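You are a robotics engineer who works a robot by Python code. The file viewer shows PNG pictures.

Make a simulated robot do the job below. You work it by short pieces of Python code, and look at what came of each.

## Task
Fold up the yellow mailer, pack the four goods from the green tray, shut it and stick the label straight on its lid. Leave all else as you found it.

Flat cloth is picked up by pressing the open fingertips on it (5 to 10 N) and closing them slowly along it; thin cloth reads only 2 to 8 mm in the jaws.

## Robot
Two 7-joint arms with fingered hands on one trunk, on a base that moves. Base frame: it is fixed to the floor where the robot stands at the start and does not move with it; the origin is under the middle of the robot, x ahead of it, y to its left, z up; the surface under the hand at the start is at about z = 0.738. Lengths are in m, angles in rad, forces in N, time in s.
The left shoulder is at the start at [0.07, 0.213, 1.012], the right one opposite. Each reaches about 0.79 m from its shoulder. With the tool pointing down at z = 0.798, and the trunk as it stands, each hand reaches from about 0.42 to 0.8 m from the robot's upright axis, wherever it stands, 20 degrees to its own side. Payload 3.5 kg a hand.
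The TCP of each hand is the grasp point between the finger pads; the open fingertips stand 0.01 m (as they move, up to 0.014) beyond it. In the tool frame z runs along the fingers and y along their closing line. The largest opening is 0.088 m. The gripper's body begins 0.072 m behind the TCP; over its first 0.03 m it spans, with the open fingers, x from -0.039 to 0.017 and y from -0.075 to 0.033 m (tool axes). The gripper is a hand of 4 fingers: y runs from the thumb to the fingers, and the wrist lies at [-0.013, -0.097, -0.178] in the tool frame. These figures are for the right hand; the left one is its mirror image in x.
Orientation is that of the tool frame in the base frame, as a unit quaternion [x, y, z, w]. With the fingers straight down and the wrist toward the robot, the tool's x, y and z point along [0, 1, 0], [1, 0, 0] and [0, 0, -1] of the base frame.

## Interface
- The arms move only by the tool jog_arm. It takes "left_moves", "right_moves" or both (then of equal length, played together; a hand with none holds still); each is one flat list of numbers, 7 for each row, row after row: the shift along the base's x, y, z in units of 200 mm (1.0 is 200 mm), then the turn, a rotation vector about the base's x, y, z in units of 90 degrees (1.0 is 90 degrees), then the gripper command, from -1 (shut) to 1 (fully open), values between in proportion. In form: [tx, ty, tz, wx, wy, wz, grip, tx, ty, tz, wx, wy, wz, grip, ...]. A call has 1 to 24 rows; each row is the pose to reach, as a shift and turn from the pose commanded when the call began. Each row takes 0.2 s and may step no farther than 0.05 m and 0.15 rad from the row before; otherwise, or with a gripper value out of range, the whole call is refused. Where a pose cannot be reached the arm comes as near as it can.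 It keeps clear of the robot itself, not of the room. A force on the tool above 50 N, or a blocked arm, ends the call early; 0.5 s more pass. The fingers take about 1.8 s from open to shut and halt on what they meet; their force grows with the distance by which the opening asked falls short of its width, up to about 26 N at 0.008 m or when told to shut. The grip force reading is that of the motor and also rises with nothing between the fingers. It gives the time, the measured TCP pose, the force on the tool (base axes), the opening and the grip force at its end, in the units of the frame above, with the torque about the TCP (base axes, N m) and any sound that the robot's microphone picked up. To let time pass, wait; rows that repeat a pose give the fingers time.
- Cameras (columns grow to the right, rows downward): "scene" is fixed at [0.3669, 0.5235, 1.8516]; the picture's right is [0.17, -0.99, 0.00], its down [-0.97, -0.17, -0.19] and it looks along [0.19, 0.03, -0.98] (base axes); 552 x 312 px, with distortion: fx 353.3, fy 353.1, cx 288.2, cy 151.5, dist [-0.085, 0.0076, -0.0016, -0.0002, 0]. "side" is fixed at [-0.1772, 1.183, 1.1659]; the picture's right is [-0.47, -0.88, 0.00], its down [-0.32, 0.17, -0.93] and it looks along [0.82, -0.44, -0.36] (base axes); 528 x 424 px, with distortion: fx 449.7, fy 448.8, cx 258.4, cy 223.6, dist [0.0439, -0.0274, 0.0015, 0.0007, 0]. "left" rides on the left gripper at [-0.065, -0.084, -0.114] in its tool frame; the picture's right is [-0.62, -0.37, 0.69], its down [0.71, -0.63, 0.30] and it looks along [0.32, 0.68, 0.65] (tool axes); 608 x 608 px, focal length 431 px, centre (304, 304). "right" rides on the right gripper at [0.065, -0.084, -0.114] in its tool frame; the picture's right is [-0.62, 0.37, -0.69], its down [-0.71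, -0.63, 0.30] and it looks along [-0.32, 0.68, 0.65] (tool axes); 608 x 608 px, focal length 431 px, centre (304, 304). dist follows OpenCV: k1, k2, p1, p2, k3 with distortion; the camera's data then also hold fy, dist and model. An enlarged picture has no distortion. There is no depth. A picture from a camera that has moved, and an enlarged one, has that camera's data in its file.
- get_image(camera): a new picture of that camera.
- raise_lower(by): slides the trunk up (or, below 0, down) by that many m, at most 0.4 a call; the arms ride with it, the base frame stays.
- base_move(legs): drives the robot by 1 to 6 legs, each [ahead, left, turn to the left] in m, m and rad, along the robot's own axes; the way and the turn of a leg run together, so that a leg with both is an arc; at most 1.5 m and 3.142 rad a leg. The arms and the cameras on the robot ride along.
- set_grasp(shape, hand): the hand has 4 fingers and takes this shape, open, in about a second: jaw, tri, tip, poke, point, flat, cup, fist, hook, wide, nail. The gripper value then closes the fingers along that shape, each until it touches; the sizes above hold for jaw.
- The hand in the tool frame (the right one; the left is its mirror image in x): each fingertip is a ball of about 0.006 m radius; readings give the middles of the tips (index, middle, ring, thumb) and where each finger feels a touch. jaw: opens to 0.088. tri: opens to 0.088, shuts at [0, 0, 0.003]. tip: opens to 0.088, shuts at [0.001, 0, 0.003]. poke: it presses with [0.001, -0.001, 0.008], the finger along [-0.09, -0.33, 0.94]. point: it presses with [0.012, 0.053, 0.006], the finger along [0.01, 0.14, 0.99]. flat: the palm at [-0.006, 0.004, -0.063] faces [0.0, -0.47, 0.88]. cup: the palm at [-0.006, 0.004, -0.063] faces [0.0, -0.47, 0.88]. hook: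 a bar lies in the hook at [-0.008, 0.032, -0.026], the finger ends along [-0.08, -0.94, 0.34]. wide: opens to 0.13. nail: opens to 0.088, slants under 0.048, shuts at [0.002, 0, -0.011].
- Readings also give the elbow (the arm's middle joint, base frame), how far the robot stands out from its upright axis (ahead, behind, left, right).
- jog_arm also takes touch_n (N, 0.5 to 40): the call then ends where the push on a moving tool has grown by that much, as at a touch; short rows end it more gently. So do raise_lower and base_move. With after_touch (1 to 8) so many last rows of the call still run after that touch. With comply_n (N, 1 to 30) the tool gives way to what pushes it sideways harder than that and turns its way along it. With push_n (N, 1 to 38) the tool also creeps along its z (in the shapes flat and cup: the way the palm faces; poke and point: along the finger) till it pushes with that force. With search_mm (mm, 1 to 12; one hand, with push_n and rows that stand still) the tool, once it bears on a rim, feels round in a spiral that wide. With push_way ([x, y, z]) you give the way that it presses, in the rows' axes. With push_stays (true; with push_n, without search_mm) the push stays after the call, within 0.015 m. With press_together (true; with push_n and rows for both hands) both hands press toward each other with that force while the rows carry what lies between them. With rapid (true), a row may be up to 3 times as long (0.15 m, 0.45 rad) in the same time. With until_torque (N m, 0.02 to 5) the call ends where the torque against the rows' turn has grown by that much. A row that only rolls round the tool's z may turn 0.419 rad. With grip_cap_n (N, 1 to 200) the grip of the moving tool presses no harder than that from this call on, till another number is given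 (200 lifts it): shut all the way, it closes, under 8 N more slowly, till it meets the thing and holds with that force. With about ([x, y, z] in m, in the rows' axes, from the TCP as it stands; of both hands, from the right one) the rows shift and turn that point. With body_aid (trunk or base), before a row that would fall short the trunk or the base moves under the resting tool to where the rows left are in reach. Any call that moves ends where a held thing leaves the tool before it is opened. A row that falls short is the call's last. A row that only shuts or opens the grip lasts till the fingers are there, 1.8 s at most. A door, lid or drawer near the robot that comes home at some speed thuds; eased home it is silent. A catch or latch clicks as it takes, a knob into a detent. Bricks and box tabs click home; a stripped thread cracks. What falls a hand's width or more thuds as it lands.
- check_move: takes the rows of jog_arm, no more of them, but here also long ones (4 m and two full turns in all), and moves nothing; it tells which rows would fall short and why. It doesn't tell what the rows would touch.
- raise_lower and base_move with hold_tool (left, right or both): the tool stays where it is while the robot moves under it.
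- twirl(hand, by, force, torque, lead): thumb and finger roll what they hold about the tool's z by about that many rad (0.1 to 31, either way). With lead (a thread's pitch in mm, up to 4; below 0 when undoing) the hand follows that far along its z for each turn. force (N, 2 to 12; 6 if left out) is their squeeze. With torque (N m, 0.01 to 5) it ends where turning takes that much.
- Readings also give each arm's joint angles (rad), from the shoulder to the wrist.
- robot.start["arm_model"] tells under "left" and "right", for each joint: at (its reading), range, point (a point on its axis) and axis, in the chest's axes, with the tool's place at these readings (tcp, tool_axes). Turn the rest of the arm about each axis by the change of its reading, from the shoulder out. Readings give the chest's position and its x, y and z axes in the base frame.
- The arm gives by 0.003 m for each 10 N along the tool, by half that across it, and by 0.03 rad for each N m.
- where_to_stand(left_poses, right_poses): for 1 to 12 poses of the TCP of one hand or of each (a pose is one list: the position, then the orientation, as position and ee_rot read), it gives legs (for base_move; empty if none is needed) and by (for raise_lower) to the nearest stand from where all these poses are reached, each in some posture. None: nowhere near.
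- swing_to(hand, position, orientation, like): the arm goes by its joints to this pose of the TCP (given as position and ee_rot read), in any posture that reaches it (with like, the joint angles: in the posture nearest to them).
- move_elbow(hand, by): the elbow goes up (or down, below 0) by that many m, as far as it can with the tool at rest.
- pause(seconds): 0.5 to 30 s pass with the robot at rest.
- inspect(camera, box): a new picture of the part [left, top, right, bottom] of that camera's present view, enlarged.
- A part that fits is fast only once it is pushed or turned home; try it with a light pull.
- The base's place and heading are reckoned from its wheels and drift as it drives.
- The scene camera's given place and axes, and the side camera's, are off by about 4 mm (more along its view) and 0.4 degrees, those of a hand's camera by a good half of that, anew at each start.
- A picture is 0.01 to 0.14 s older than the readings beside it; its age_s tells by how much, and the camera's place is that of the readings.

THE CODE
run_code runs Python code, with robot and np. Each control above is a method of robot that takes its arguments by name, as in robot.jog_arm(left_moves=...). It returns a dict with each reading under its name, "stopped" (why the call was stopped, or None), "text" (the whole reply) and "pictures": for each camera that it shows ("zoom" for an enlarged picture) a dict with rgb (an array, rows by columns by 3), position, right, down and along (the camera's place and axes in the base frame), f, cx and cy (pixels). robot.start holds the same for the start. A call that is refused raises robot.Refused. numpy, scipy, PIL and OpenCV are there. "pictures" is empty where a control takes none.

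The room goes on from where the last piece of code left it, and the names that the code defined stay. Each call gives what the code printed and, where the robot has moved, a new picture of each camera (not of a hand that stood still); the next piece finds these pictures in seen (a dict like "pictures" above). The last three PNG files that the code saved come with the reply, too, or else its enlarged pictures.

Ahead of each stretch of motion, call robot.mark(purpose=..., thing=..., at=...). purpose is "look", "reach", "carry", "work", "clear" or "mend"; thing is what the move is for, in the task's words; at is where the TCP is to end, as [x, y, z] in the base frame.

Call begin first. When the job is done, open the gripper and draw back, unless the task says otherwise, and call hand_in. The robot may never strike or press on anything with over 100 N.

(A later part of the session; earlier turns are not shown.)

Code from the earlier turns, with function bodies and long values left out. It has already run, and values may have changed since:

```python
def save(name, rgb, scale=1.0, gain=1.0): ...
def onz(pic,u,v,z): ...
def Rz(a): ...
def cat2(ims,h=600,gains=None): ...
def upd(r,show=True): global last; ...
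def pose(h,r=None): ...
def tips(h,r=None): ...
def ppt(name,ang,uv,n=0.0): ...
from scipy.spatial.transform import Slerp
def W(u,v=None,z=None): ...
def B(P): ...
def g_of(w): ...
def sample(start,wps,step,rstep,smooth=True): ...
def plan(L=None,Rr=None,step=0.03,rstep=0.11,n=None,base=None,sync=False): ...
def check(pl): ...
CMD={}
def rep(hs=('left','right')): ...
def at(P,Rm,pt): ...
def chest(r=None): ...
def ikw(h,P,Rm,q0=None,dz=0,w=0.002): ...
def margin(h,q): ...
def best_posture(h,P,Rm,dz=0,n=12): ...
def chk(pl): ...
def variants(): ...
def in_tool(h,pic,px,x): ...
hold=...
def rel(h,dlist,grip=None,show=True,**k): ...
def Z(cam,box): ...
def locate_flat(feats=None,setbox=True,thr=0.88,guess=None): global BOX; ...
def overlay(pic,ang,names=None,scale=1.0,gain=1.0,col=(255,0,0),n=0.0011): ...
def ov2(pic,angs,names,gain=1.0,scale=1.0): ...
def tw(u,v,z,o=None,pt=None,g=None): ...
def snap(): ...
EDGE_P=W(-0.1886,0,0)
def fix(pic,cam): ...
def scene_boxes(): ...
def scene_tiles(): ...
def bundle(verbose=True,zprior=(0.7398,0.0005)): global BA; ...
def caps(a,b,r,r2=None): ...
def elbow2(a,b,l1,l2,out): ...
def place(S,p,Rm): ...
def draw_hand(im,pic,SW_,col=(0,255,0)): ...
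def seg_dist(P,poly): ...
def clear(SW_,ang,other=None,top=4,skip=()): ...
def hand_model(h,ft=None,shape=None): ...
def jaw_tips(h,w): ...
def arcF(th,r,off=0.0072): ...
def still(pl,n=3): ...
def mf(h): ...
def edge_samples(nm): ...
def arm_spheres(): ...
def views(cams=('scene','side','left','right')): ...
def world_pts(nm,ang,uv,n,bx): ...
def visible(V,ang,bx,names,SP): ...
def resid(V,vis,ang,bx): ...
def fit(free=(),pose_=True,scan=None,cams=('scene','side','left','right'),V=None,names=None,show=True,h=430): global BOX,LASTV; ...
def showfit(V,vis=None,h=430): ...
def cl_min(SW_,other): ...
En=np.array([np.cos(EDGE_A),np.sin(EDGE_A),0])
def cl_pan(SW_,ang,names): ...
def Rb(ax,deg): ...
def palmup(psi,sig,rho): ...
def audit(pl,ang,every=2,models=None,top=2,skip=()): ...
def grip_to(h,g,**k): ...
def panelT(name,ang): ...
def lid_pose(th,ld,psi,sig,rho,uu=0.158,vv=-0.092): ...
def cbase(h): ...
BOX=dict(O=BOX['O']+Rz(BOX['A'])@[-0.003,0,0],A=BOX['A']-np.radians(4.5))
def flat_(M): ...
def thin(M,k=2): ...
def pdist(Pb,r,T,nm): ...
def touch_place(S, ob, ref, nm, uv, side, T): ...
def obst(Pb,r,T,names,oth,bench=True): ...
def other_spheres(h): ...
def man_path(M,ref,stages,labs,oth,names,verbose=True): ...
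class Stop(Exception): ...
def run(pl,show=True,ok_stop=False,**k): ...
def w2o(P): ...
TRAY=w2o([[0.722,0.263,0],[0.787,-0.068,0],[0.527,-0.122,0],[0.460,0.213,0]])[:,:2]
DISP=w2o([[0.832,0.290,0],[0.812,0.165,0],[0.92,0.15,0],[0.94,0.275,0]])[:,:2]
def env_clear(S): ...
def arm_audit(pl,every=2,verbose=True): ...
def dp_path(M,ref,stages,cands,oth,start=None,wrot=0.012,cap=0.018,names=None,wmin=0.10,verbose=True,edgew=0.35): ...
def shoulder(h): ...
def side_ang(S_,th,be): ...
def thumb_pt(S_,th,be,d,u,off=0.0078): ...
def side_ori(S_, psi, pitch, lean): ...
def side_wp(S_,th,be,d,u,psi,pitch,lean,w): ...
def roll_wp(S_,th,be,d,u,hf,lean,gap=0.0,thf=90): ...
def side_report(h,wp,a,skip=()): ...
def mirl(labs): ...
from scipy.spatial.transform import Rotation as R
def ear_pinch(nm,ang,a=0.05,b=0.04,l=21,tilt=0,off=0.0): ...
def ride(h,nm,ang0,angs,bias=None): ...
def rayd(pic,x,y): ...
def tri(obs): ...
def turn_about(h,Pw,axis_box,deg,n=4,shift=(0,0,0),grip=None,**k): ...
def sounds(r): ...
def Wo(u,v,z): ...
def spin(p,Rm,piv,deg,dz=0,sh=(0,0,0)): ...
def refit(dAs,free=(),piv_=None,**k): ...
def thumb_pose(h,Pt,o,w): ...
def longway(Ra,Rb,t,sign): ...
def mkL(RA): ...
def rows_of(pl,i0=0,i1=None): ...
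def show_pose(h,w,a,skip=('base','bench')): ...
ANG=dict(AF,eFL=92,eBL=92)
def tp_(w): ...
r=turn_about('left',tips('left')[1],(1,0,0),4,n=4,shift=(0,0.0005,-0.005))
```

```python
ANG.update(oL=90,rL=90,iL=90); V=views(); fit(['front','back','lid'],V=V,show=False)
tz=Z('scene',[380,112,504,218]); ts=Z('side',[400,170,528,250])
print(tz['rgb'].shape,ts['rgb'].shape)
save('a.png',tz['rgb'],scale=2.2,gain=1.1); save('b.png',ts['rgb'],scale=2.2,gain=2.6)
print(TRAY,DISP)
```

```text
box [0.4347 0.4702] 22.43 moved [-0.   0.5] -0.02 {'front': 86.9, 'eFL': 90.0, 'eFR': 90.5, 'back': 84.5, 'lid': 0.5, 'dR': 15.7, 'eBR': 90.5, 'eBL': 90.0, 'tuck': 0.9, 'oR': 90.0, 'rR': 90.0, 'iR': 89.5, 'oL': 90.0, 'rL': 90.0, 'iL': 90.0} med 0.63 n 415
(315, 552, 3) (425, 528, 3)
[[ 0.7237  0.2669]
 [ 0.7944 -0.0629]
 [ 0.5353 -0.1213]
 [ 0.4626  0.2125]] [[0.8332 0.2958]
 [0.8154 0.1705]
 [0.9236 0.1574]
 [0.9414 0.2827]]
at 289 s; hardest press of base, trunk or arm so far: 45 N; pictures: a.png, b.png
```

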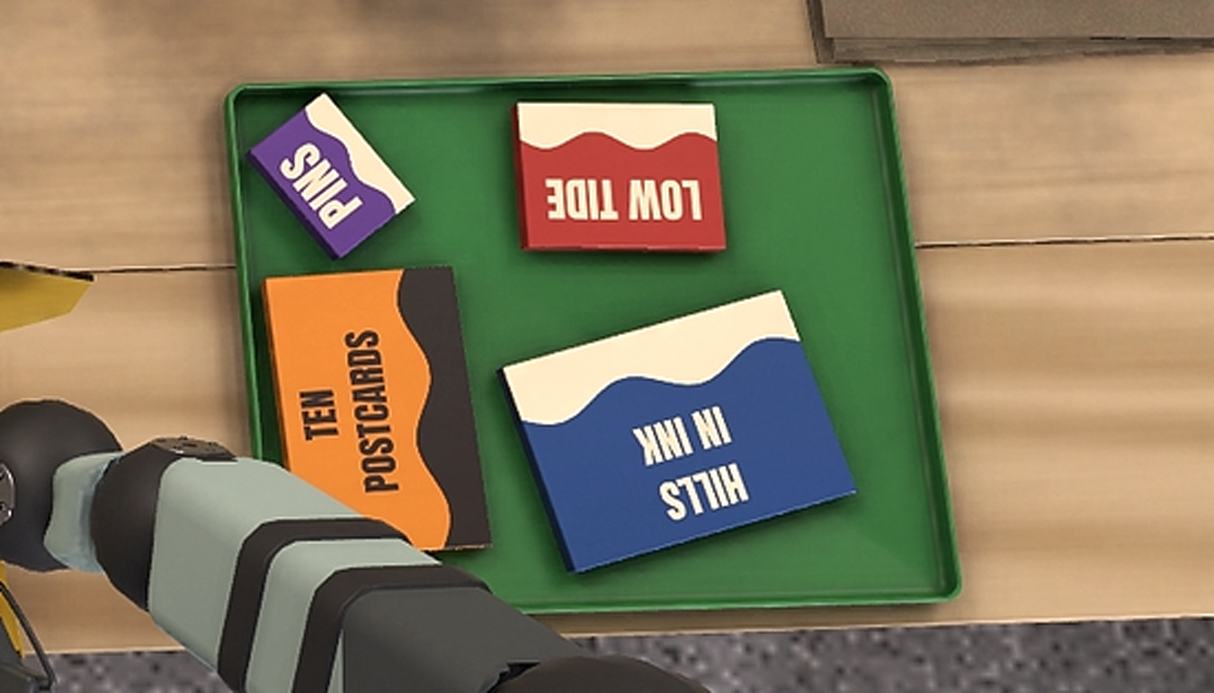

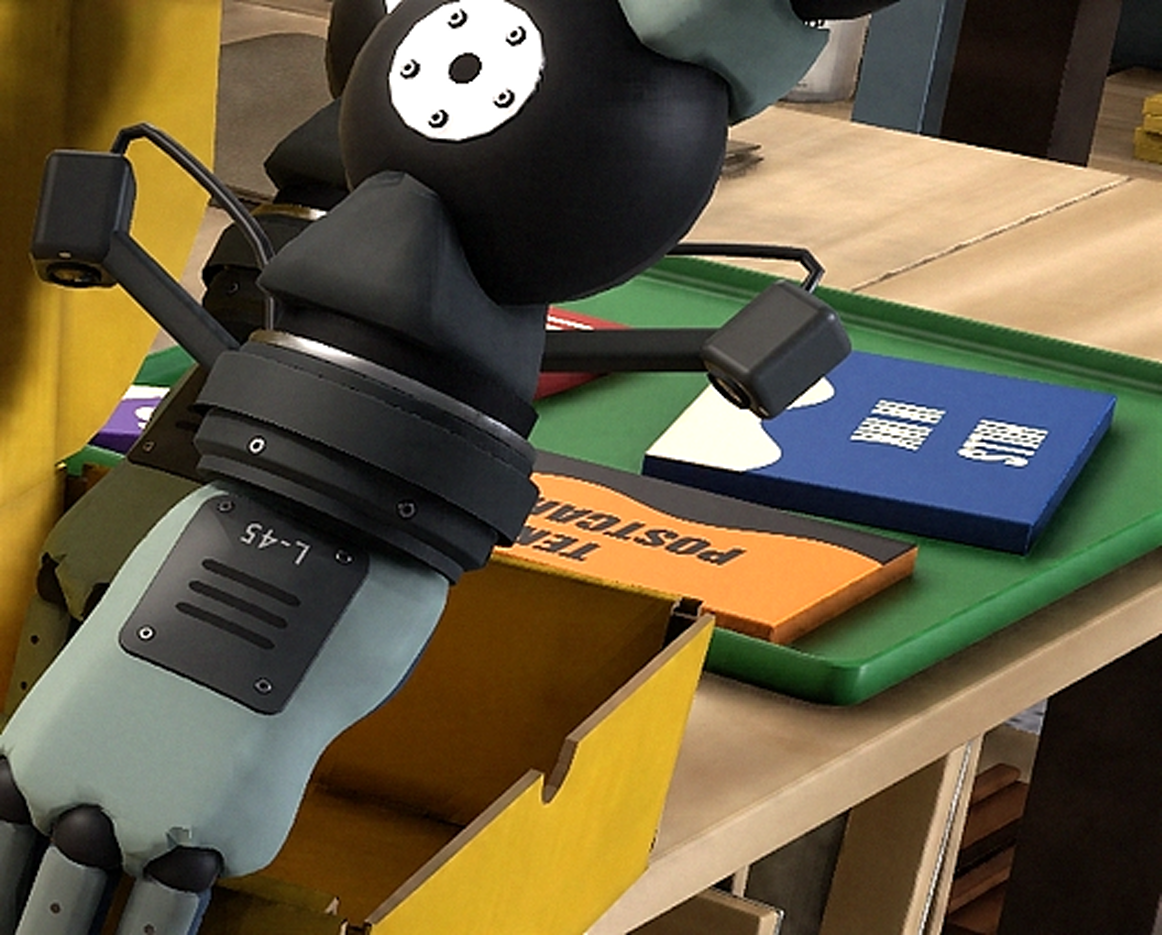

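```python
S_=2.2
def px(pic,x,y,z): return onz(pic,(x+0.5)/S_-0.5,(y+0.5)/S_-0.5,z)
for nm,(a_,b_) in {'hills front-left top':((572,570),(1031,527)),'hills back-left top':((503,369),(645,456)),'hills front-right':((856,492),(1116,397)),'post front-right':((491,546),(916,546))}.items():
    P,e=tri([(tz,((a_[0]+.5)/S_-.5,(a_[1]+.5)/S_-.5)),(ts,((b_[0]+.5)/S_-.5,(b_[1]+.5)/S_-.5))]); print(nm,P.round(4),round(P[2]-0.7375,4),round(e,4))
P,e=tri([(tz,(572/S_,570/S_)),(ts,(1031/S_,527/S_))])
d_=rayd(ts,1029/S_,554/S_); o_=np.array(ts['position']); t_=((P-o_)[:2]@d_[:2])/(d_[:2]@d_[:2]); print('hills bottom z',(o_+t_*d_)[2]-0.7375)
GOODS={'hills':([(503,369),(779,290),(856,492),(572,570)],0.019),'post':([(264,278),(452,266),(491,546),(301,559)],0.017),'low':([(517,102),(714,103),(726,249),(526,249)],0.018),'pins':([(324,93),(414,200),(341,256),(250,149)],0.018)}
def rect(cs):
    cs=np.array(cs); c=cs.mean(0); a=(cs[1]-cs[0]+cs[2]-cs[3])/2; b=(cs[3]-cs[0]+cs[2]-cs[1])/2
    return c,np.linalg.norm(a),np.linalg.norm(b),np.degrees(np.arctan2(a[1],a[0])),np.degrees(np.arctan2(b[1],b[0]))
for k,(cs,h) in GOODS.items():
    print(k,[np.round(x,4) for x in rect([px(tz,x,y,0.7375+h) for x,y in cs])])
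print('tray',[px(tz,x,y,0.7375+0.016).round(3) for x,y in [(223,85),(890,68),(963,603),(275,620)]])
print(last['robot x, y, heading'],shoulder('right'),shoulder('left'))
```

```text
hills front-left top [0.504  0.0673 0.75  ] 0.0125 0.0006
hills back-left top [0.5976 0.1118 0.7494] 0.0119 0.0003
hills front-right [ 0.5688 -0.0661  0.7497] 0.0122 0.0002
post front-right [0.5091 0.108  0.7493] 0.0118 0.0004
hills bottom z 0.004281418849189755
hills [array([0.582 , 0.0263, 0.7565]), np.float64(0.147), np.float64(0.1033), np.float64(-63.9184), np.float64(-154.2708)]
post [array([0.564 , 0.1726, 0.7545]), np.float64(0.0942), np.float64(0.1399), np.float64(-75.4725), np.float64(-165.3765)]
low [array([0.7056, 0.0663, 0.7555]), np.float64(0.1002), np.float64(0.076), np.float64(-79.4053), np.float64(-170.3114)]
pins [array([0.679 , 0.2095, 0.7555]), np.float64(0.0697), np.float64(0.0486), np.float64(-131.9958), np.float64(137.4504)]
tray [array([0.716, 0.269, 0.754]), array([ 0.788, -0.064,  0.754]), array([ 0.524, -0.12 ,  0.754]), array([0.453, 0.209, 0.754])]
[-0.0322, 0.3753, 0.322] [0.0993 0.1939 1.0729] [-0.0358  0.5976  1.0735]
at 289 s; hardest press of base, trunk or arm so far: 45 N; pictures: none, as the robot has not moved
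```

```python
O1=BOX['O'].copy(); A1=BOX['A']; O2=np.array([0.492,0.535,0.7375]); A2_=np.radians(15.5)
print('edge distance',(O2-EDGE_P)@En)
def carry(p,Rm,f=1.0):
    Q=Rz((A2_-A1)*f); return (O1+(O2-O1)*f+Q@(p-O1),Q@Rm)
pL,RL=pose('left'); pR,RR=pose('right'); pL=pL+[0,0,0.0005]; pR=pR+[0,0,0.009]
RL=R.from_rotvec(Rz(A1)[:,0]*np.radians(-2)).as_matrix()@RL
wl=[(pL,RL),carry(pL,RL,0.5),carry(pL,RL)]; wr=[(pR,RR,g_of(0.012)),carry(pR,RR,0.5),carry(pR,RR)+(g_of(0.004),)]
pl1=plan(L=wl[:1],Rr=wr[:1],n=3,base={'left':cbase('left'),'right':cbase('right')})
pl=plan(L=wl,Rr=wr,step=0.014,sync=True); print(chk(pl))
robot.mark(purpose="carry",thing="yellow mailer, fully onto the bench",at=wl[-1][0].round(3).tolist())
r=run(pl1,ok_stop=True); print(sounds(r))
r=run(still(plan(L=wl[1:],Rr=wr[1:],step=0.014,sync=True),1),ok_stop=True); print(sounds(r))
BOX['O']=O2.copy(); BOX['A']=A2_; V=refit((-4,0,4),['front','back'],tips('left')[3])
```

```text
edge distance 0.12202250755552743
N=8 every row is in reach
t 291.1 stopped: None ["left joints allow a turn about the tool's z of: [1.745, -2.094]", "right joints allow a turn about the tool's z of: [1.047, -1.92]", 'hardest press of base, trunk or arm so far: 45 N', 'stops so far: 1']
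  left tcp [-0.0157  0.1081  0.0313] idx [-0.0117  0.1163  0.0276] thb [-0.0145  0.1004  0.0313] F [-0.1 -0.9  1.1] w 0.0115 g 26.0 q [ 2.   -0.27  0.79  1.65  1.17 -0.34  1.83] {'left_touch': [[-0.0031, 0.006, 0.0019], [0.0079, 0.0061, 0.0016], [0.0223, 0.0052, -0.0004], [-0.0011, -0.0046, -0.0002]]}
  right tcp [ 0.0037 -0.0278  0.0211] idx [ 0.0016 -0.0153  0.0176] thb [ 0.0005 -0.0405  0.018 ] F [ 0.6 -0.   0.5] w 0.0113 g 0.0 q [ 2.06  0.23  0.28  1.74 -0.25 -0.27 -1.4 ] {}
[]
t 293.4 stopped: None ["left joints allow a turn about the tool's z of: [5.236, -2.269]", "right joints allow a turn about the tool's z of: [1.047, -1.047]", 'hardest press of base, trunk or arm so far: 45 N', 'stops so far: 1']
  left tcp [0.076  0.1475 0.0315] idx [0.0809 0.1551 0.0279] thb [0.0762 0.1397 0.0314] F [-1.4 -0.3  2.9] w 0.0114 g 25.9 q [ 1.97 -0.21  0.59  1.41  1.05 -0.34  1.48] {'left_touch': [[-0.0032, 0.0058, 0.0019], [0.008, 0.0067, 0.0024], [0.0216, 0.0049, -0.0004], [-0.0003, -0.0035, 0.0]]}
  right tcp [0.078  0.0102 0.0222] idx [0.076  0.0193 0.0188] thb [0.0749 0.0028 0.0203] F [ 0.1 -0.2  0.4] w 0.0054 g 0.0 q [ 1.93  0.13  0.38  1.41 -0.2  -0.35 -1.21] {}
[]
[(0.6, np.float64(17.6)), (0.63, np.float64(17.7)), (0.63, np.float64(17.7))]
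box [0.4967 0.5368] 17.62 moved [0.5 0.3] 0.01 {'front': 87.8, 'eFL': 90.0, 'eFR': 90.5, 'back': 84.7, 'lid': 0.5, 'dR': 15.7, 'eBR': 90.5, 'eBL': 90.0, 'tuck': 0.9, 'oR': 90.0, 'rR': 90.0, 'iR': 89.5, 'oL': 90.0, 'rL': 90.0, 'iL': 90.0} med 0.65 n 409
at 293 s; hardest press of base, trunk or arm so far: 45 N; pictures: scene, right, left, side, fit.png
```

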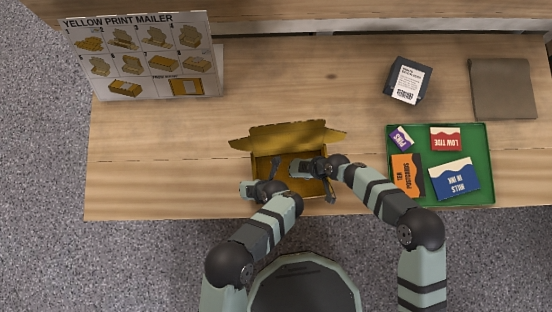

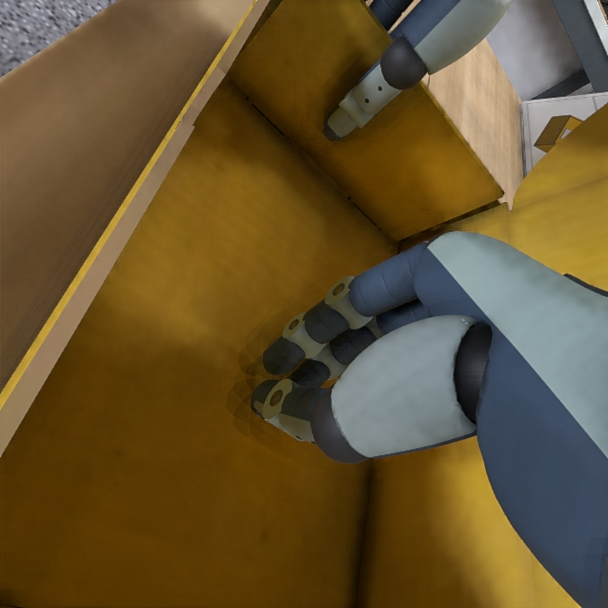

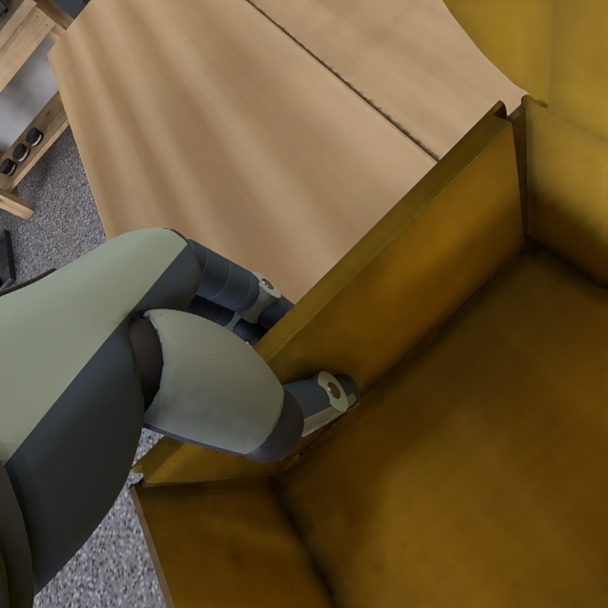

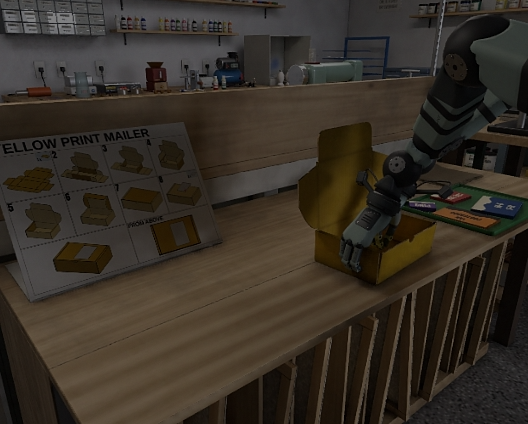

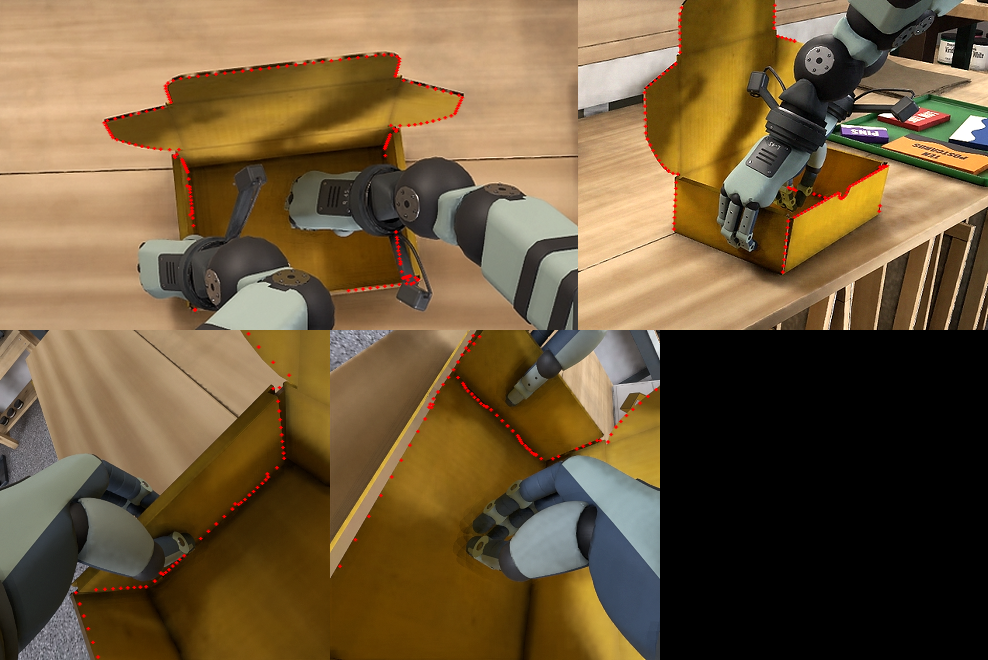

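```python
Ub=Rz(BOX['A'])[:,0]; Vb=Rz(BOX['A'])[:,1]
def tuck_pinch(ang,a=0.046,v=0.05,lag=0,w=0.0):
    Rp,tp=panelT('tuck',ang); P=ppt('tuck',ang,(0.288+a,v))[0]+[0,0,0.0011]
    x_,n=Rp[:,0],Rp[:,2]; d=np.radians(lag)
    z=-(np.cos(d)*x_+np.sin(d)*n); y=-(np.cos(d)*n-np.sin(d)*x_)
    o=Rz(BOX['A'])@np.c_[np.cross(y,z),y,z]
    return (W(P)-o@[0,0,0.003],o,g_of(w) if w>0 else -1)
TK=[(0.5,1,8),(11,7,6),(13,30,0),(10,55,-8),(6,80,-16),(3,100,-22),(2,113,-25)]
wT=[tuck_pinch(dict(ANG,lid=t,tuck=f),lag=l) for t,f,l in TK]
for w,(t,f,l) in zip(wT,TK): print(f,B(w[0]).round(3),side_report('left',(w[0],w[1],g_of(0.002)),dict(ANG,lid=t,tuck=f)))
p,Rm=pose('left'); pre=(wT[0][0]-wT[0][1][:,2]*0.04,wT[0][1],g_of(0.04)); sl=Slerp([0,1],R.from_matrix([Rm,pre[1]]))
apT=[(p+[0,0,0.004],Rm,g_of(0.032)),(p+[0,0,0.05],Rm,g_of(0.036)),(W(-0.015,0.115,0.14),sl(0.15).as_matrix(),g_of(0.04)),(W(0.0,0.095,0.25),sl(0.65).as_matrix()),(W(0.045,0.065,0.305),sl(0.95).as_matrix()),pre]
pl=plan(L=apT,step=0.03,rstep=0.13); print(chk(pl)); audit(pl,ANG,1,top=3); pl2=plan(L=apT[2:]+wT,step=0.05,rstep=0.2); print(chk(pl2)); arm_audit(pl2)
```

```text
1 [0.096 0.05  0.263] ring/tuck -1 middle/tuck -0 thumb/tuck -0 index/tuck -0 thumb/lid 38 index/lid 40 | env 253 bench
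7 [0.055 0.05  0.261] ring/tuck -0 thumb/tuck -0 middle/tuck -0 index/tuck -0 thumb/lid 39 index/lid 40 | env 250 bench
30 [0.031 0.05  0.252] ring/tuck -0 middle/tuck -0 index/tuck -0 thumb/tuck -0 index/lid 39 middle/lid 39 | env 239 bench
55 [0.027 0.05  0.239] index/tuck -0 middle/tuck -0 thumb/tuck -0 ring/tuck 0 index/lid 38 middle/lid 38 | env 223 bench
80 [0.031 0.05  0.223] index/tuck -1 thumb/tuck -0 middle/tuck -0 ring/tuck 0 index/lid 37 middle/lid 37 | env 171 bench
100 [0.038 0.05  0.209] thumb/tuck -2 index/tuck -1 middle/tuck -1 ring/tuck 0 index/lid 36 cam/o-cam 36 | env 123 bench
113 [0.043 0.05  0.199] thumb/tuck -3 index/tuck -1 middle/tuck -1 ring/tuck 0 cam/front 27 index/lid 34 | env 81 bench
N=15 every row is in reach
0 l: index/oL 10 middle/oL 10 ring/oL 12
1 l: middle/rL 16 middle/oL 16 index/rL 16
2 l: middle/rL 41 middle/oL 41 index/rL 42
3 l: middle/oL 66 middle/rL 66 index/oL 66
4 l: index/dL 71 index/lid 81 middle/oL 83
5 l: index/dL 66 index/lid 74 middle/dL 78
6 l: index/dL 62 index/lid 67 index/tuck 70
7 l: index/dL 62 index/lid 62 index/tuck 63
8 l: index/tuck 56 index/lid 62 index/dL 65
9 l: index/tuck 48 middle/tuck 58 index/lid 66
10 l: index/tuck 36 middle/tuck 42 ring/tuck 52
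11 l: index/tuck 29 middle/tuck 32 ring/tuck 40
12 l: index/tuck 30 middle/tuck 31 ring/tuck 36
13 l: index/tuck 20 middle/tuck 21 ring/tuck 24
14 l: index/tuck 26 middle/tuck 27 ring/tuck 29
N=18 left hand would fall short: row 16, 17, 18 (row 16: the arm would meet the robot's body; short by 0.013 m and 0.192 rad; another posture of the arm reaches the last pose; with body_aid the robot looks for a place from which the rows are in reach)
left arm clearance 81 mm ('bench', 17) lowest wrist 0.121
at 293 s; hardest press of base, trunk or arm so far: 45 N; pictures: scene, side
```

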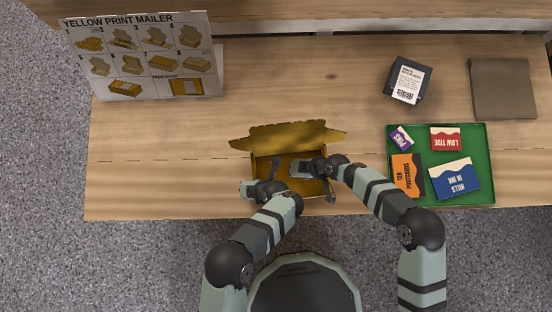

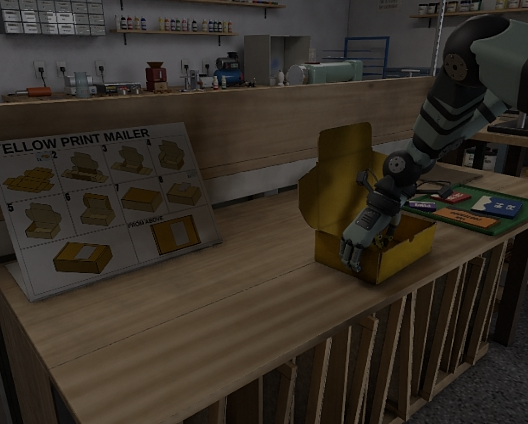

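```python
def tuck_pinch(ang,a=0.046,v=0.05,lag=0,w=0.0,sl_=0):
    Rp,tp=panelT('tuck',ang); P=ppt('tuck',ang,(0.288+a,v))[0]+[0,0,0.0011]
    x_,vv,n=Rp[:,0],Rp[:,1],Rp[:,2]; d=np.radians(lag)
    z=-(np.cos(d)*x_+np.sin(d)*n); y=-(np.cos(d)*n-np.sin(d)*x_); z=np.cos(np.radians(sl_))*z-np.sin(np.radians(sl_))*vv
    o=Rz(BOX['A'])@np.c_[np.cross(y,z),y,z]
    return (W(P)-o@[0,0,0.003],o,g_of(w) if w>0 else -1)
for sl_,v_ in ((0,0.068),(15,0.06),(28,0.06)):
    wT=[tuck_pinch(dict(ANG,lid=t,tuck=f),lag=l,v=v_,sl_=sl_) for t,f,l in TK]
    print(sl_,side_report('left',(wT[-1][0],wT[-1][1],g_of(0.002)),dict(ANG,lid=2,tuck=113),skip=('tuck',)))
    pl2=plan(L=apT[2:4]+wT,step=0.05,rstep=0.2); print(chk(pl2))
    q=np.array(last['left_joint angles'])
    for w in apT[2:4]+wT: q,e1,e2=ikw('left',w[0],w[1],q)
    print(q.round(2))
```

```text
0 cam/front 28 index/lid 34 middle/lid 35 thumb/lid 35 ring/lid 38 ring/dL 39 | env 81 bench
N=16 left hand would fall short: row 14, 15, 16 (row 14: joint 5 at its end (1 is at the shoulder); short by 0.01 m and 0.14 rad; another posture of the arm reaches the last pose; with body_aid the robot looks for a place from which the rows are in reach)
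[ 1.86 -0.09  0.38  1.73  0.06  1.99 -0.33]
15 ring/lid 32 middle/lid 33 wrist/front 34 wrist/oL 35 cam/front 35 thumb/lid 35 | env 79 bench
N=16 every row is in reach
[ 1.89 -0.17  0.25  1.73  0.3   1.98  0.16]
28 ring/lid 27 middle/lid 31 ring/dL 33 wrist/oL 34 wrist/front 35 thumb/lid 35 | env 76 bench
N=17 every row is in reach
[ 1.19  0.49  1.04  1.5  -1.45  0.26 -2.05]
at 293 s; hardest press of base, trunk or arm so far: 45 N; pictures: scene, side
```

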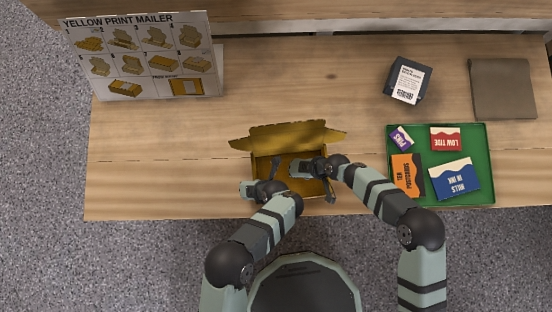

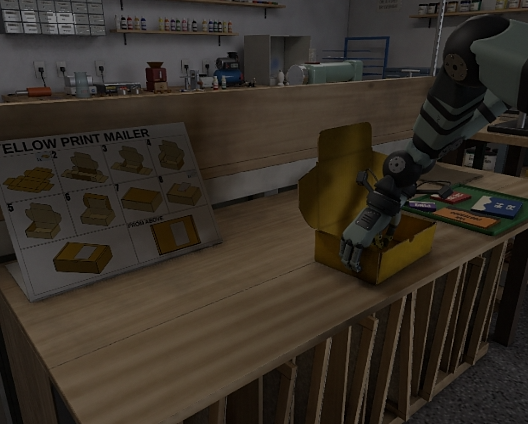

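```python
TK=[(0.5,1,8),(10,7,6),(12,30,0),(8,55,-8),(1,80,-16),(-6,100,-21),(-10,113,-24)]
wT=[tuck_pinch(dict(ANG,lid=t,tuck=f),lag=l,v=0.052,sl_=24) for t,f,l in TK]
pre=(wT[0][0]-wT[0][1][:,2]*0.04,wT[0][1],g_of(0.04)); p,Rm=pose('left'); sl=Slerp([0,1],R.from_matrix([Rm,pre[1]]))
apT=[(p+[0,0,0.004],Rm,g_of(0.032)),(p+[0,0,0.05],Rm,g_of(0.036)),(W(-0.015,0.118,0.14),sl(0.15).as_matrix(),g_of(0.04)),(W(0.0,0.105,0.25),sl(0.65).as_matrix()),(W(0.045,0.082,0.305),sl(0.95).as_matrix()),pre]
pl=plan(L=apT,step=0.03,rstep=0.13); print(chk(pl)); audit(pl,ANG,2,top=2); pl2=plan(L=apT[2:]+wT,step=0.05,rstep=0.2); print(chk(pl2))
print(side_report('left',(wT[-1][0],wT[-1][1],g_of(0.002)),dict(ANG,lid=-10,tuck=113)))
q=np.array(last['left_joint angles'])
for w in apT[2:]+wT: q,e1,e2=ikw('left',w[0],w[1],q); print(q.round(2))
```

```text
N=15 every row is in reach
0 l: index/oL 10 middle/oL 10
2 l: middle/rL 40 middle/oL 40
4 l: index/dL 71 middle/oL 81
6 l: index/dL 63 index/lid 71
8 l: index/tuck 61 index/lid 64
10 l: index/tuck 39 middle/tuck 46
12 l: middle/tuck 30 index/tuck 31
14 l: ring/tuck 21 middle/tuck 22
N=17 every row is in reach
ring/tuck -4 middle/tuck -2 thumb/tuck -2 index/tuck -0 ring/lid 28 middle/lid 31 | env 115 bench
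[ 2.28 -0.08  0.66  1.66  1.02 -0.31  1.29]
[ 2.58  0.21  0.65  1.88  0.68 -0.07  0.62]
[ 2.55  0.3   0.61  1.65  0.37 -0.21  0.11]
[ 2.4   0.22  0.6   1.4   0.29 -0.3   0.01]
[ 2.33  0.19  0.6   1.41  0.27 -0.22  0.03]
[2.44 0.28 0.59 1.79 0.23 0.24 0.  ]
[ 2.41  0.29  0.5   2.05 -0.    0.81 -0.21]
[ 2.36 -0.03  0.13  2.05 -0.62  1.17 -0.38]
[ 2.22 -0.38 -0.16  1.95 -0.8   1.47 -0.21]
[ 2.12 -0.38 -0.07  1.84 -0.25  1.61  0.17]
[ 2.01 -0.38 -0.1   1.73 -0.22  1.71  0.16]
at 293 s; hardest press of base, trunk or arm so far: 45 N; pictures: scene, side
```

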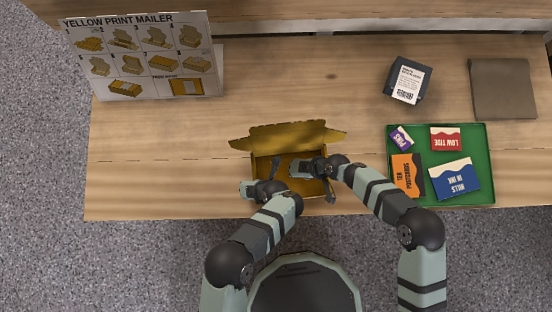

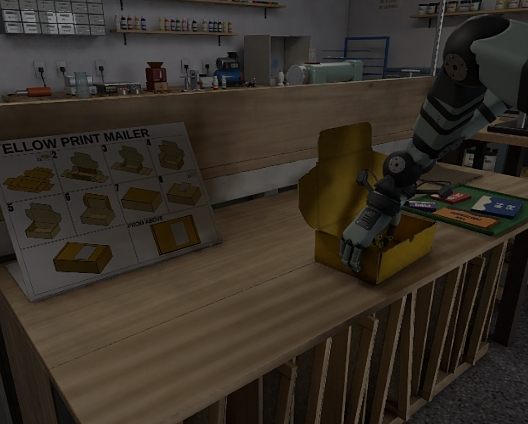

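```python
TK=[(0.5,1,8),(10,7,6),(12,30,0),(9,55,-9),(5,80,-17),(0,100,-23),(-3,112,-26)]
wT=[tuck_pinch(dict(ANG,lid=t,tuck=f),lag=l,v=0.052,sl_=24) for t,f,l in TK]
s=chk(plan(L=apT[2:]+wT,step=0.05,rstep=0.2)); print(s)
if 'short' not in s:
    robot.mark(purpose="reach",thing="yellow mailer's floor, to hold it down",at=W(0.003,-0.03,0.013).round(3).tolist())
    r=rel('right',[(0,0,-0.005),(0,0,-0.009),(0,0,-0.013),(0,0,-0.016)],touch_n=6,show=False); r=hold('right',20)
    robot.mark(purpose="clear",thing="yellow mailer's left wall",at=apT[1][0].round(3).tolist())
    p,Rm=pose('left'); r=run(plan(L=[(p+[0,0,0.003],Rm,g_of(0.032))],n=3),ok_stop=True,show=False); print(r['stopped'],sounds(r))
    robot.mark(purpose="reach",thing="yellow mailer's tuck flap",at=wT[0][0].round(3).tolist())
    r=run(plan(L=apT[1:],step=0.03,rstep=0.13)); print(sounds(r))
    V=views(); fit(['front','back','lid','tuck','dL','dR'],V=V,h=330)
```

```text
N=17 every row is in reach
t 296.0 stopped: None ["right joints allow a turn about the tool's z of: [1.047, -1.047]", 'hardest press of base, trunk or arm so far: 45 N', 'stops so far: 1']
  left tcp [-0.0163  0.1086  0.0316] F [2.4 0.5 0.6]
  right tcp [ 0.0001 -0.0255  0.0126] idx [-0.0031 -0.018   0.0092] thb [-0.0024 -0.0338  0.0112] F [-1.6 -1.  21.2] w 0.0052 g 0.1 q [ 1.9   0.12  0.38  1.38 -0.21 -0.35 -1.21] {'right_touch': [[0.0084, 0.0066, 0.0093], [-0.0063, 0.0051, 0.0094], None, [0.0031, -0.0118, 0.0096]]}
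None []
t 301.9 stopped: None ["left joints allow a turn about the tool's z of: [1.396, -1.047]", 'hardest press of base, trunk or arm so far: 45 N', 'stops so far: 1']
  left tcp [0.0917 0.0681 0.2975] idx [0.1179 0.0626 0.2975] thb [0.0649 0.0671 0.2942] F [-0.2 -0.7  0.8] w 0.0397 g 0.1 q [ 2.4   0.21  0.6   1.4   0.29 -0.3   0.02] {}
  right tcp [-0.0006 -0.0248  0.013 ] F [-1.6 -1.4 19.5]
[]
box [0.4976 0.5364] 17.99 moved [ 0.7 -0.6] 0.37 {'front': 87.8, 'eFL': 90.0, 'eFR': 90.5, 'back': 85.7, 'lid': -0.6, 'dR': 16.7, 'eBR': 90.5, 'eBL': 90.0, 'tuck': 0.7, 'oR': 90.0, 'rR': 90.0, 'iR': 89.5, 'oL': 90.0, 'rL': 90.0, 'iL': 90.0, 'dL': 0.2} med 0.78 n 446
at 302 s; hardest press of base, trunk or arm so far: 45 N; pictures: scene, right, left, side, fit.png
```

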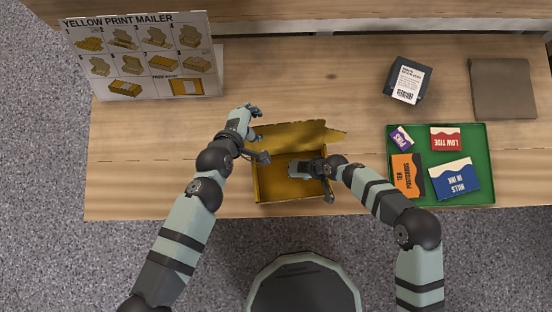

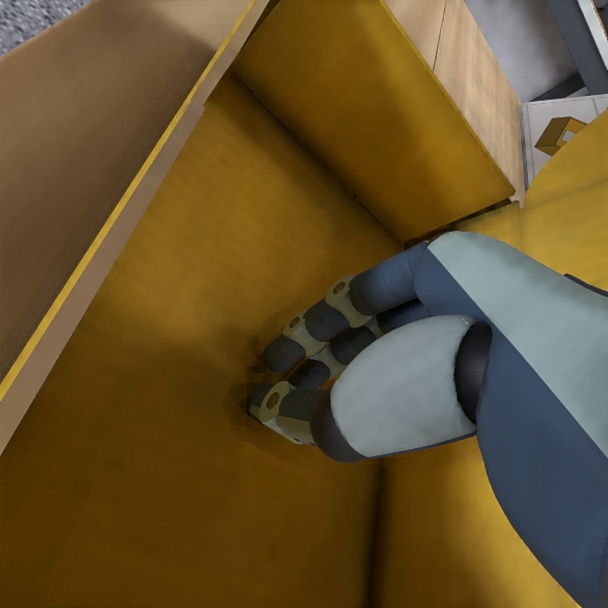

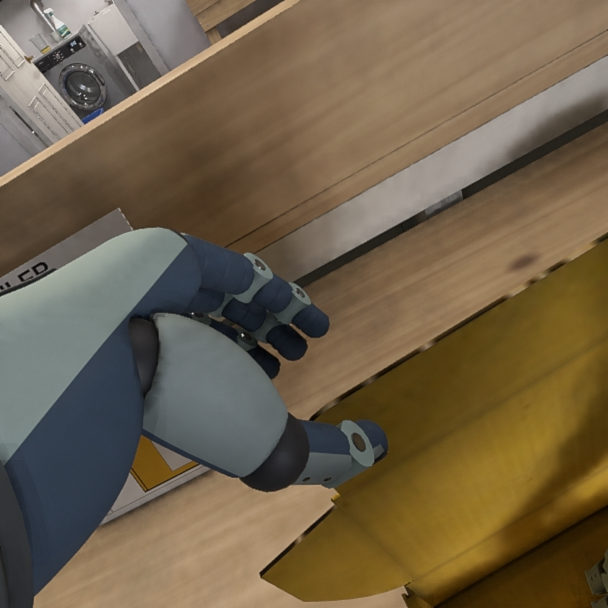

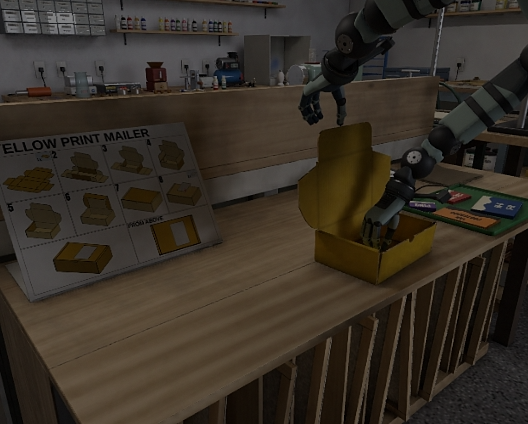

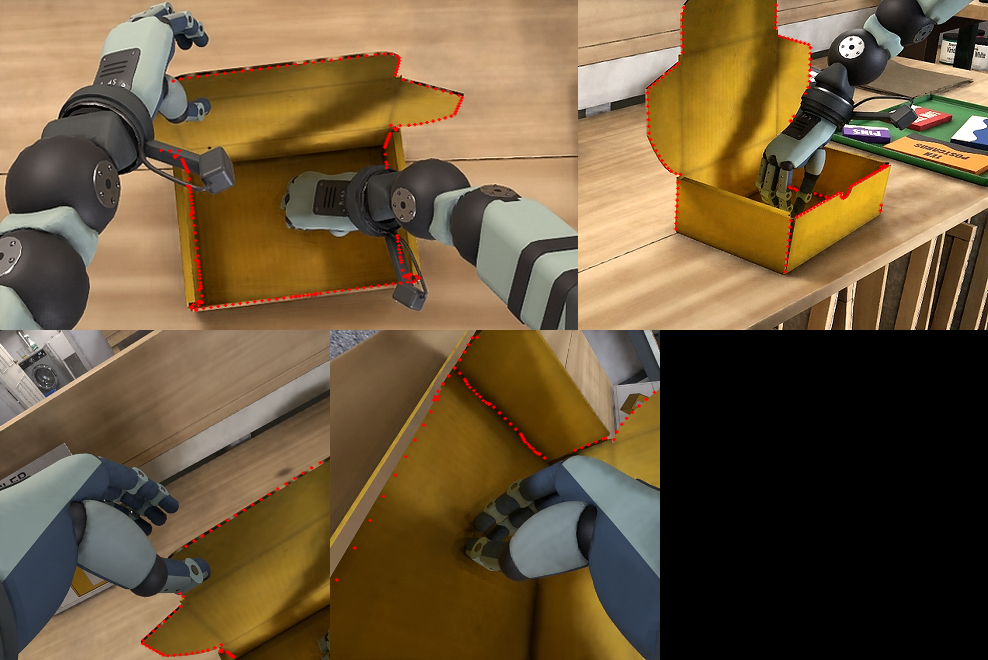

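```python
TK[0]=(-0.6,0.7,8)
wT=[tuck_pinch(dict(ANG,lid=t,tuck=f),lag=l,v=0.052,sl_=24,a=0.045) for t,f,l in TK]
run(plan(L=[(wT[0][0],wT[0][1],g_of(0.026))],step=0.012),show=False); r=grip_to('left',-1)
robot.mark(purpose="work",thing="yellow mailer: crease the tuck flap",at=wT[-1][0].round(3).tolist())
r=run(still(plan(L=wT[1:4],step=0.011,rstep=0.09),2),ok_stop=True); print(mf('left'),sounds(r))
ANG.update(lid=9,tuck=52); V=views(); fit(['back','lid','tuck'],scan={'lid':np.arange(-5,30,3.),'tuck':np.arange(10,70,4.)},V=V,h=330)
```

```text
t 304.7 stopped: None ["left joints allow a turn about the tool's z of: [1.571, -1.047]", 'hardest press of base, trunk or arm so far: 45 N', 'stops so far: 1']
  left tcp [0.0959 0.0542 0.2622] idx [0.0985 0.0473 0.2618] thb [0.0897 0.053  0.2592] F [-0.1  0.3  0.7] w 0.0 g 26.0 q [ 2.33  0.18  0.6   1.4   0.28 -0.23  0.03] {'left_touch': [[-0.0077, 0.0, 0.0028], [0.0088, 0.0002, 0.001], [0.0235, -0.0009, 0.0008], [0.0003, -0.0031, 0.0027]]}
  right tcp [-0.0014 -0.0237  0.0134] F [-0.6 -0.  19.6]
t 307.6 stopped: None ["left joints allow a turn about the tool's z of: [0.0, 0.0]", 'hardest press of base, trunk or arm so far: 45 N', 'stops so far: 1']
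  left tcp [0.0262 0.0533 0.2483] idx [0.0317 0.047  0.2518] thb [0.0242 0.0514 0.2461] F [-3.  0. 16.] w 0.0 g 26.7 q [ 2.31  0.06  0.2   2.07 -0.72  1.2  -0.61] {'left_touch': [[-0.0062, 0.0036, 0.0043], [0.0084, 0.0029, 0.0017], [0.0249, 0.002, 0.0009], [-0.0006, -0.0003, 0.0022]]}
  right tcp [-0.0013 -0.0232  0.0134] F [ 0.4  0.5 20.2]
[-3.47  2.04 16.34] []
box [0.4975 0.5359] 17.73 moved [-0.2 -0.5] -0.27 {'front': 87.8, 'eFL': 90.0, 'eFR': 90.5, 'back': 85.8, 'lid': 13.3, 'dR': 16.7, 'eBR': 90.5, 'eBL': 90.0, 'tuck': 30.5, 'oR': 90.0, 'rR': 90.0, 'iR': 89.5, 'oL': 90.0, 'rL': 90.0, 'iL': 90.0, 'dL': 0.2} med 0.67 n 337
at 308 s; hardest press of base, trunk or arm so far: 45 N; pictures: scene, left, side, fit.png
```

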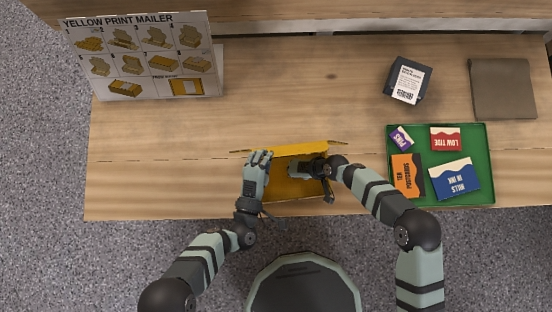

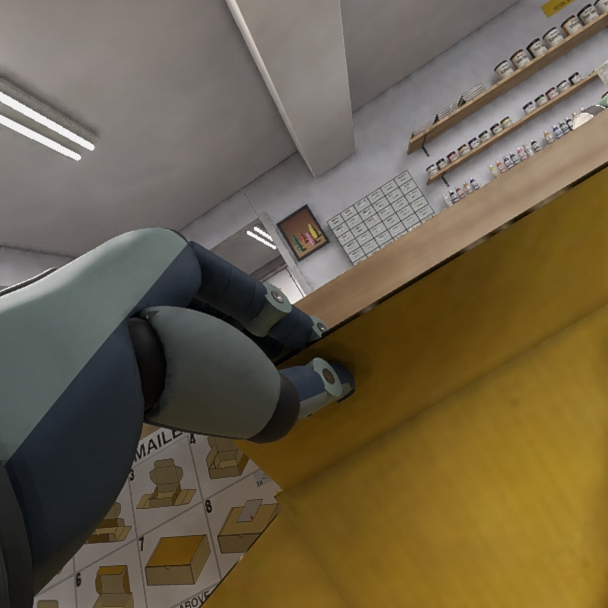

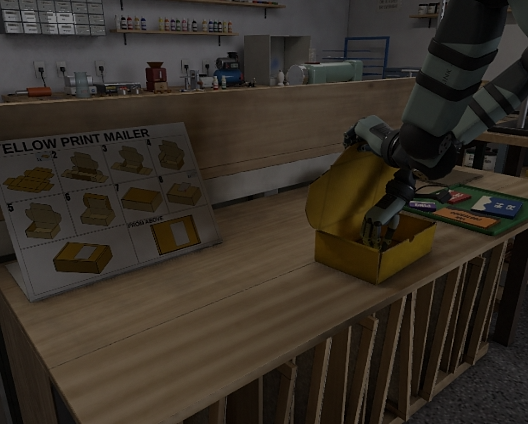

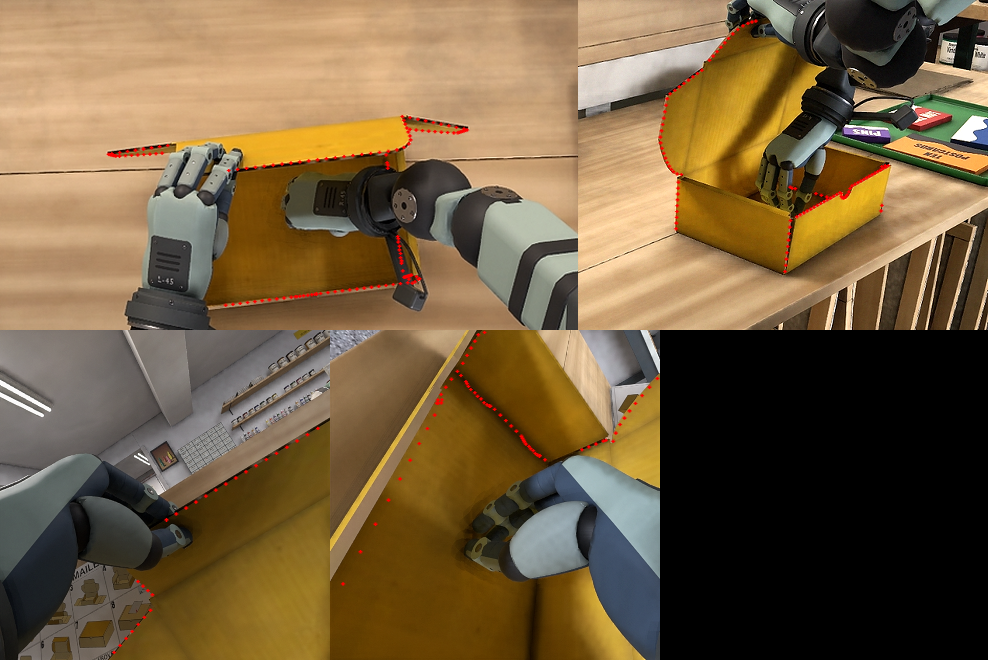

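```python
TK2=[(7,68,-13),(5,82,-18),(1,100,-24),(-2,116,-29)]
wT2=[tuck_pinch(dict(ANG,lid=t,tuck=f),lag=l,v=0.052,sl_=24,a=0.045) for t,f,l in TK2]
pl=plan(L=wT2,step=0.009,rstep=0.09,base={'left':CMD['left']}); s=chk(pl); print(s)
if 'short' not in s:
    r=run(still(pl,2),ok_stop=True); print(mf('left'),sounds(r),last['left_torque'])
    ANG.update(lid=0,tuck=105); V=views(); fit(['back','lid','tuck'],scan={'lid':np.arange(-10,20,3.),'tuck':np.arange(60,125,4.)},V=V,h=330)
```

```text
N=7 every row is in reach
t 311.6 stopped: None ["left joints allow a turn about the tool's z of: [2.793, -1.745]", 'hardest press of base, trunk or arm so far: 45 N', 'stops so far: 1']
  left tcp [0.051  0.0547 0.2067] idx [0.0531 0.0485 0.2109] thb [0.0525 0.0544 0.2014] F [ 0.1  2.4 12.3] w 0.0 g 26.0 q [ 1.03  0.5   1.37  1.58 -1.24  0.23 -2.22] {'left_touch': [[-0.0053, 0.0021, 0.0054], [0.0123, 0.0044, 0.0069], [0.025, 0.005, 0.0032], [0.0, -0.002, 0.0007]]}
  right tcp [-0.0004 -0.0236  0.014 ] F [ 0.6  1.6 20. ]
[-0.04  1.26 11.88] [] [0.28, -0.31, 0.07]
box [0.4971 0.5368] 17.65 moved [-0.1  1. ] -0.07 {'front': 87.8, 'eFL': 90.0, 'eFR': 90.5, 'back': 83.9, 'lid': -1.0, 'dR': 16.7, 'eBR': 90.5, 'eBL': 90.0, 'tuck': 105.7, 'oR': 90.0, 'rR': 90.0, 'iR': 89.5, 'oL': 90.0, 'rL': 90.0, 'iL': 90.0, 'dL': 0.2} med 0.75 n 322
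at 312 s; hardest press of base, trunk or arm so far: 45 N; pictures: scene, left, side, fit.png
```

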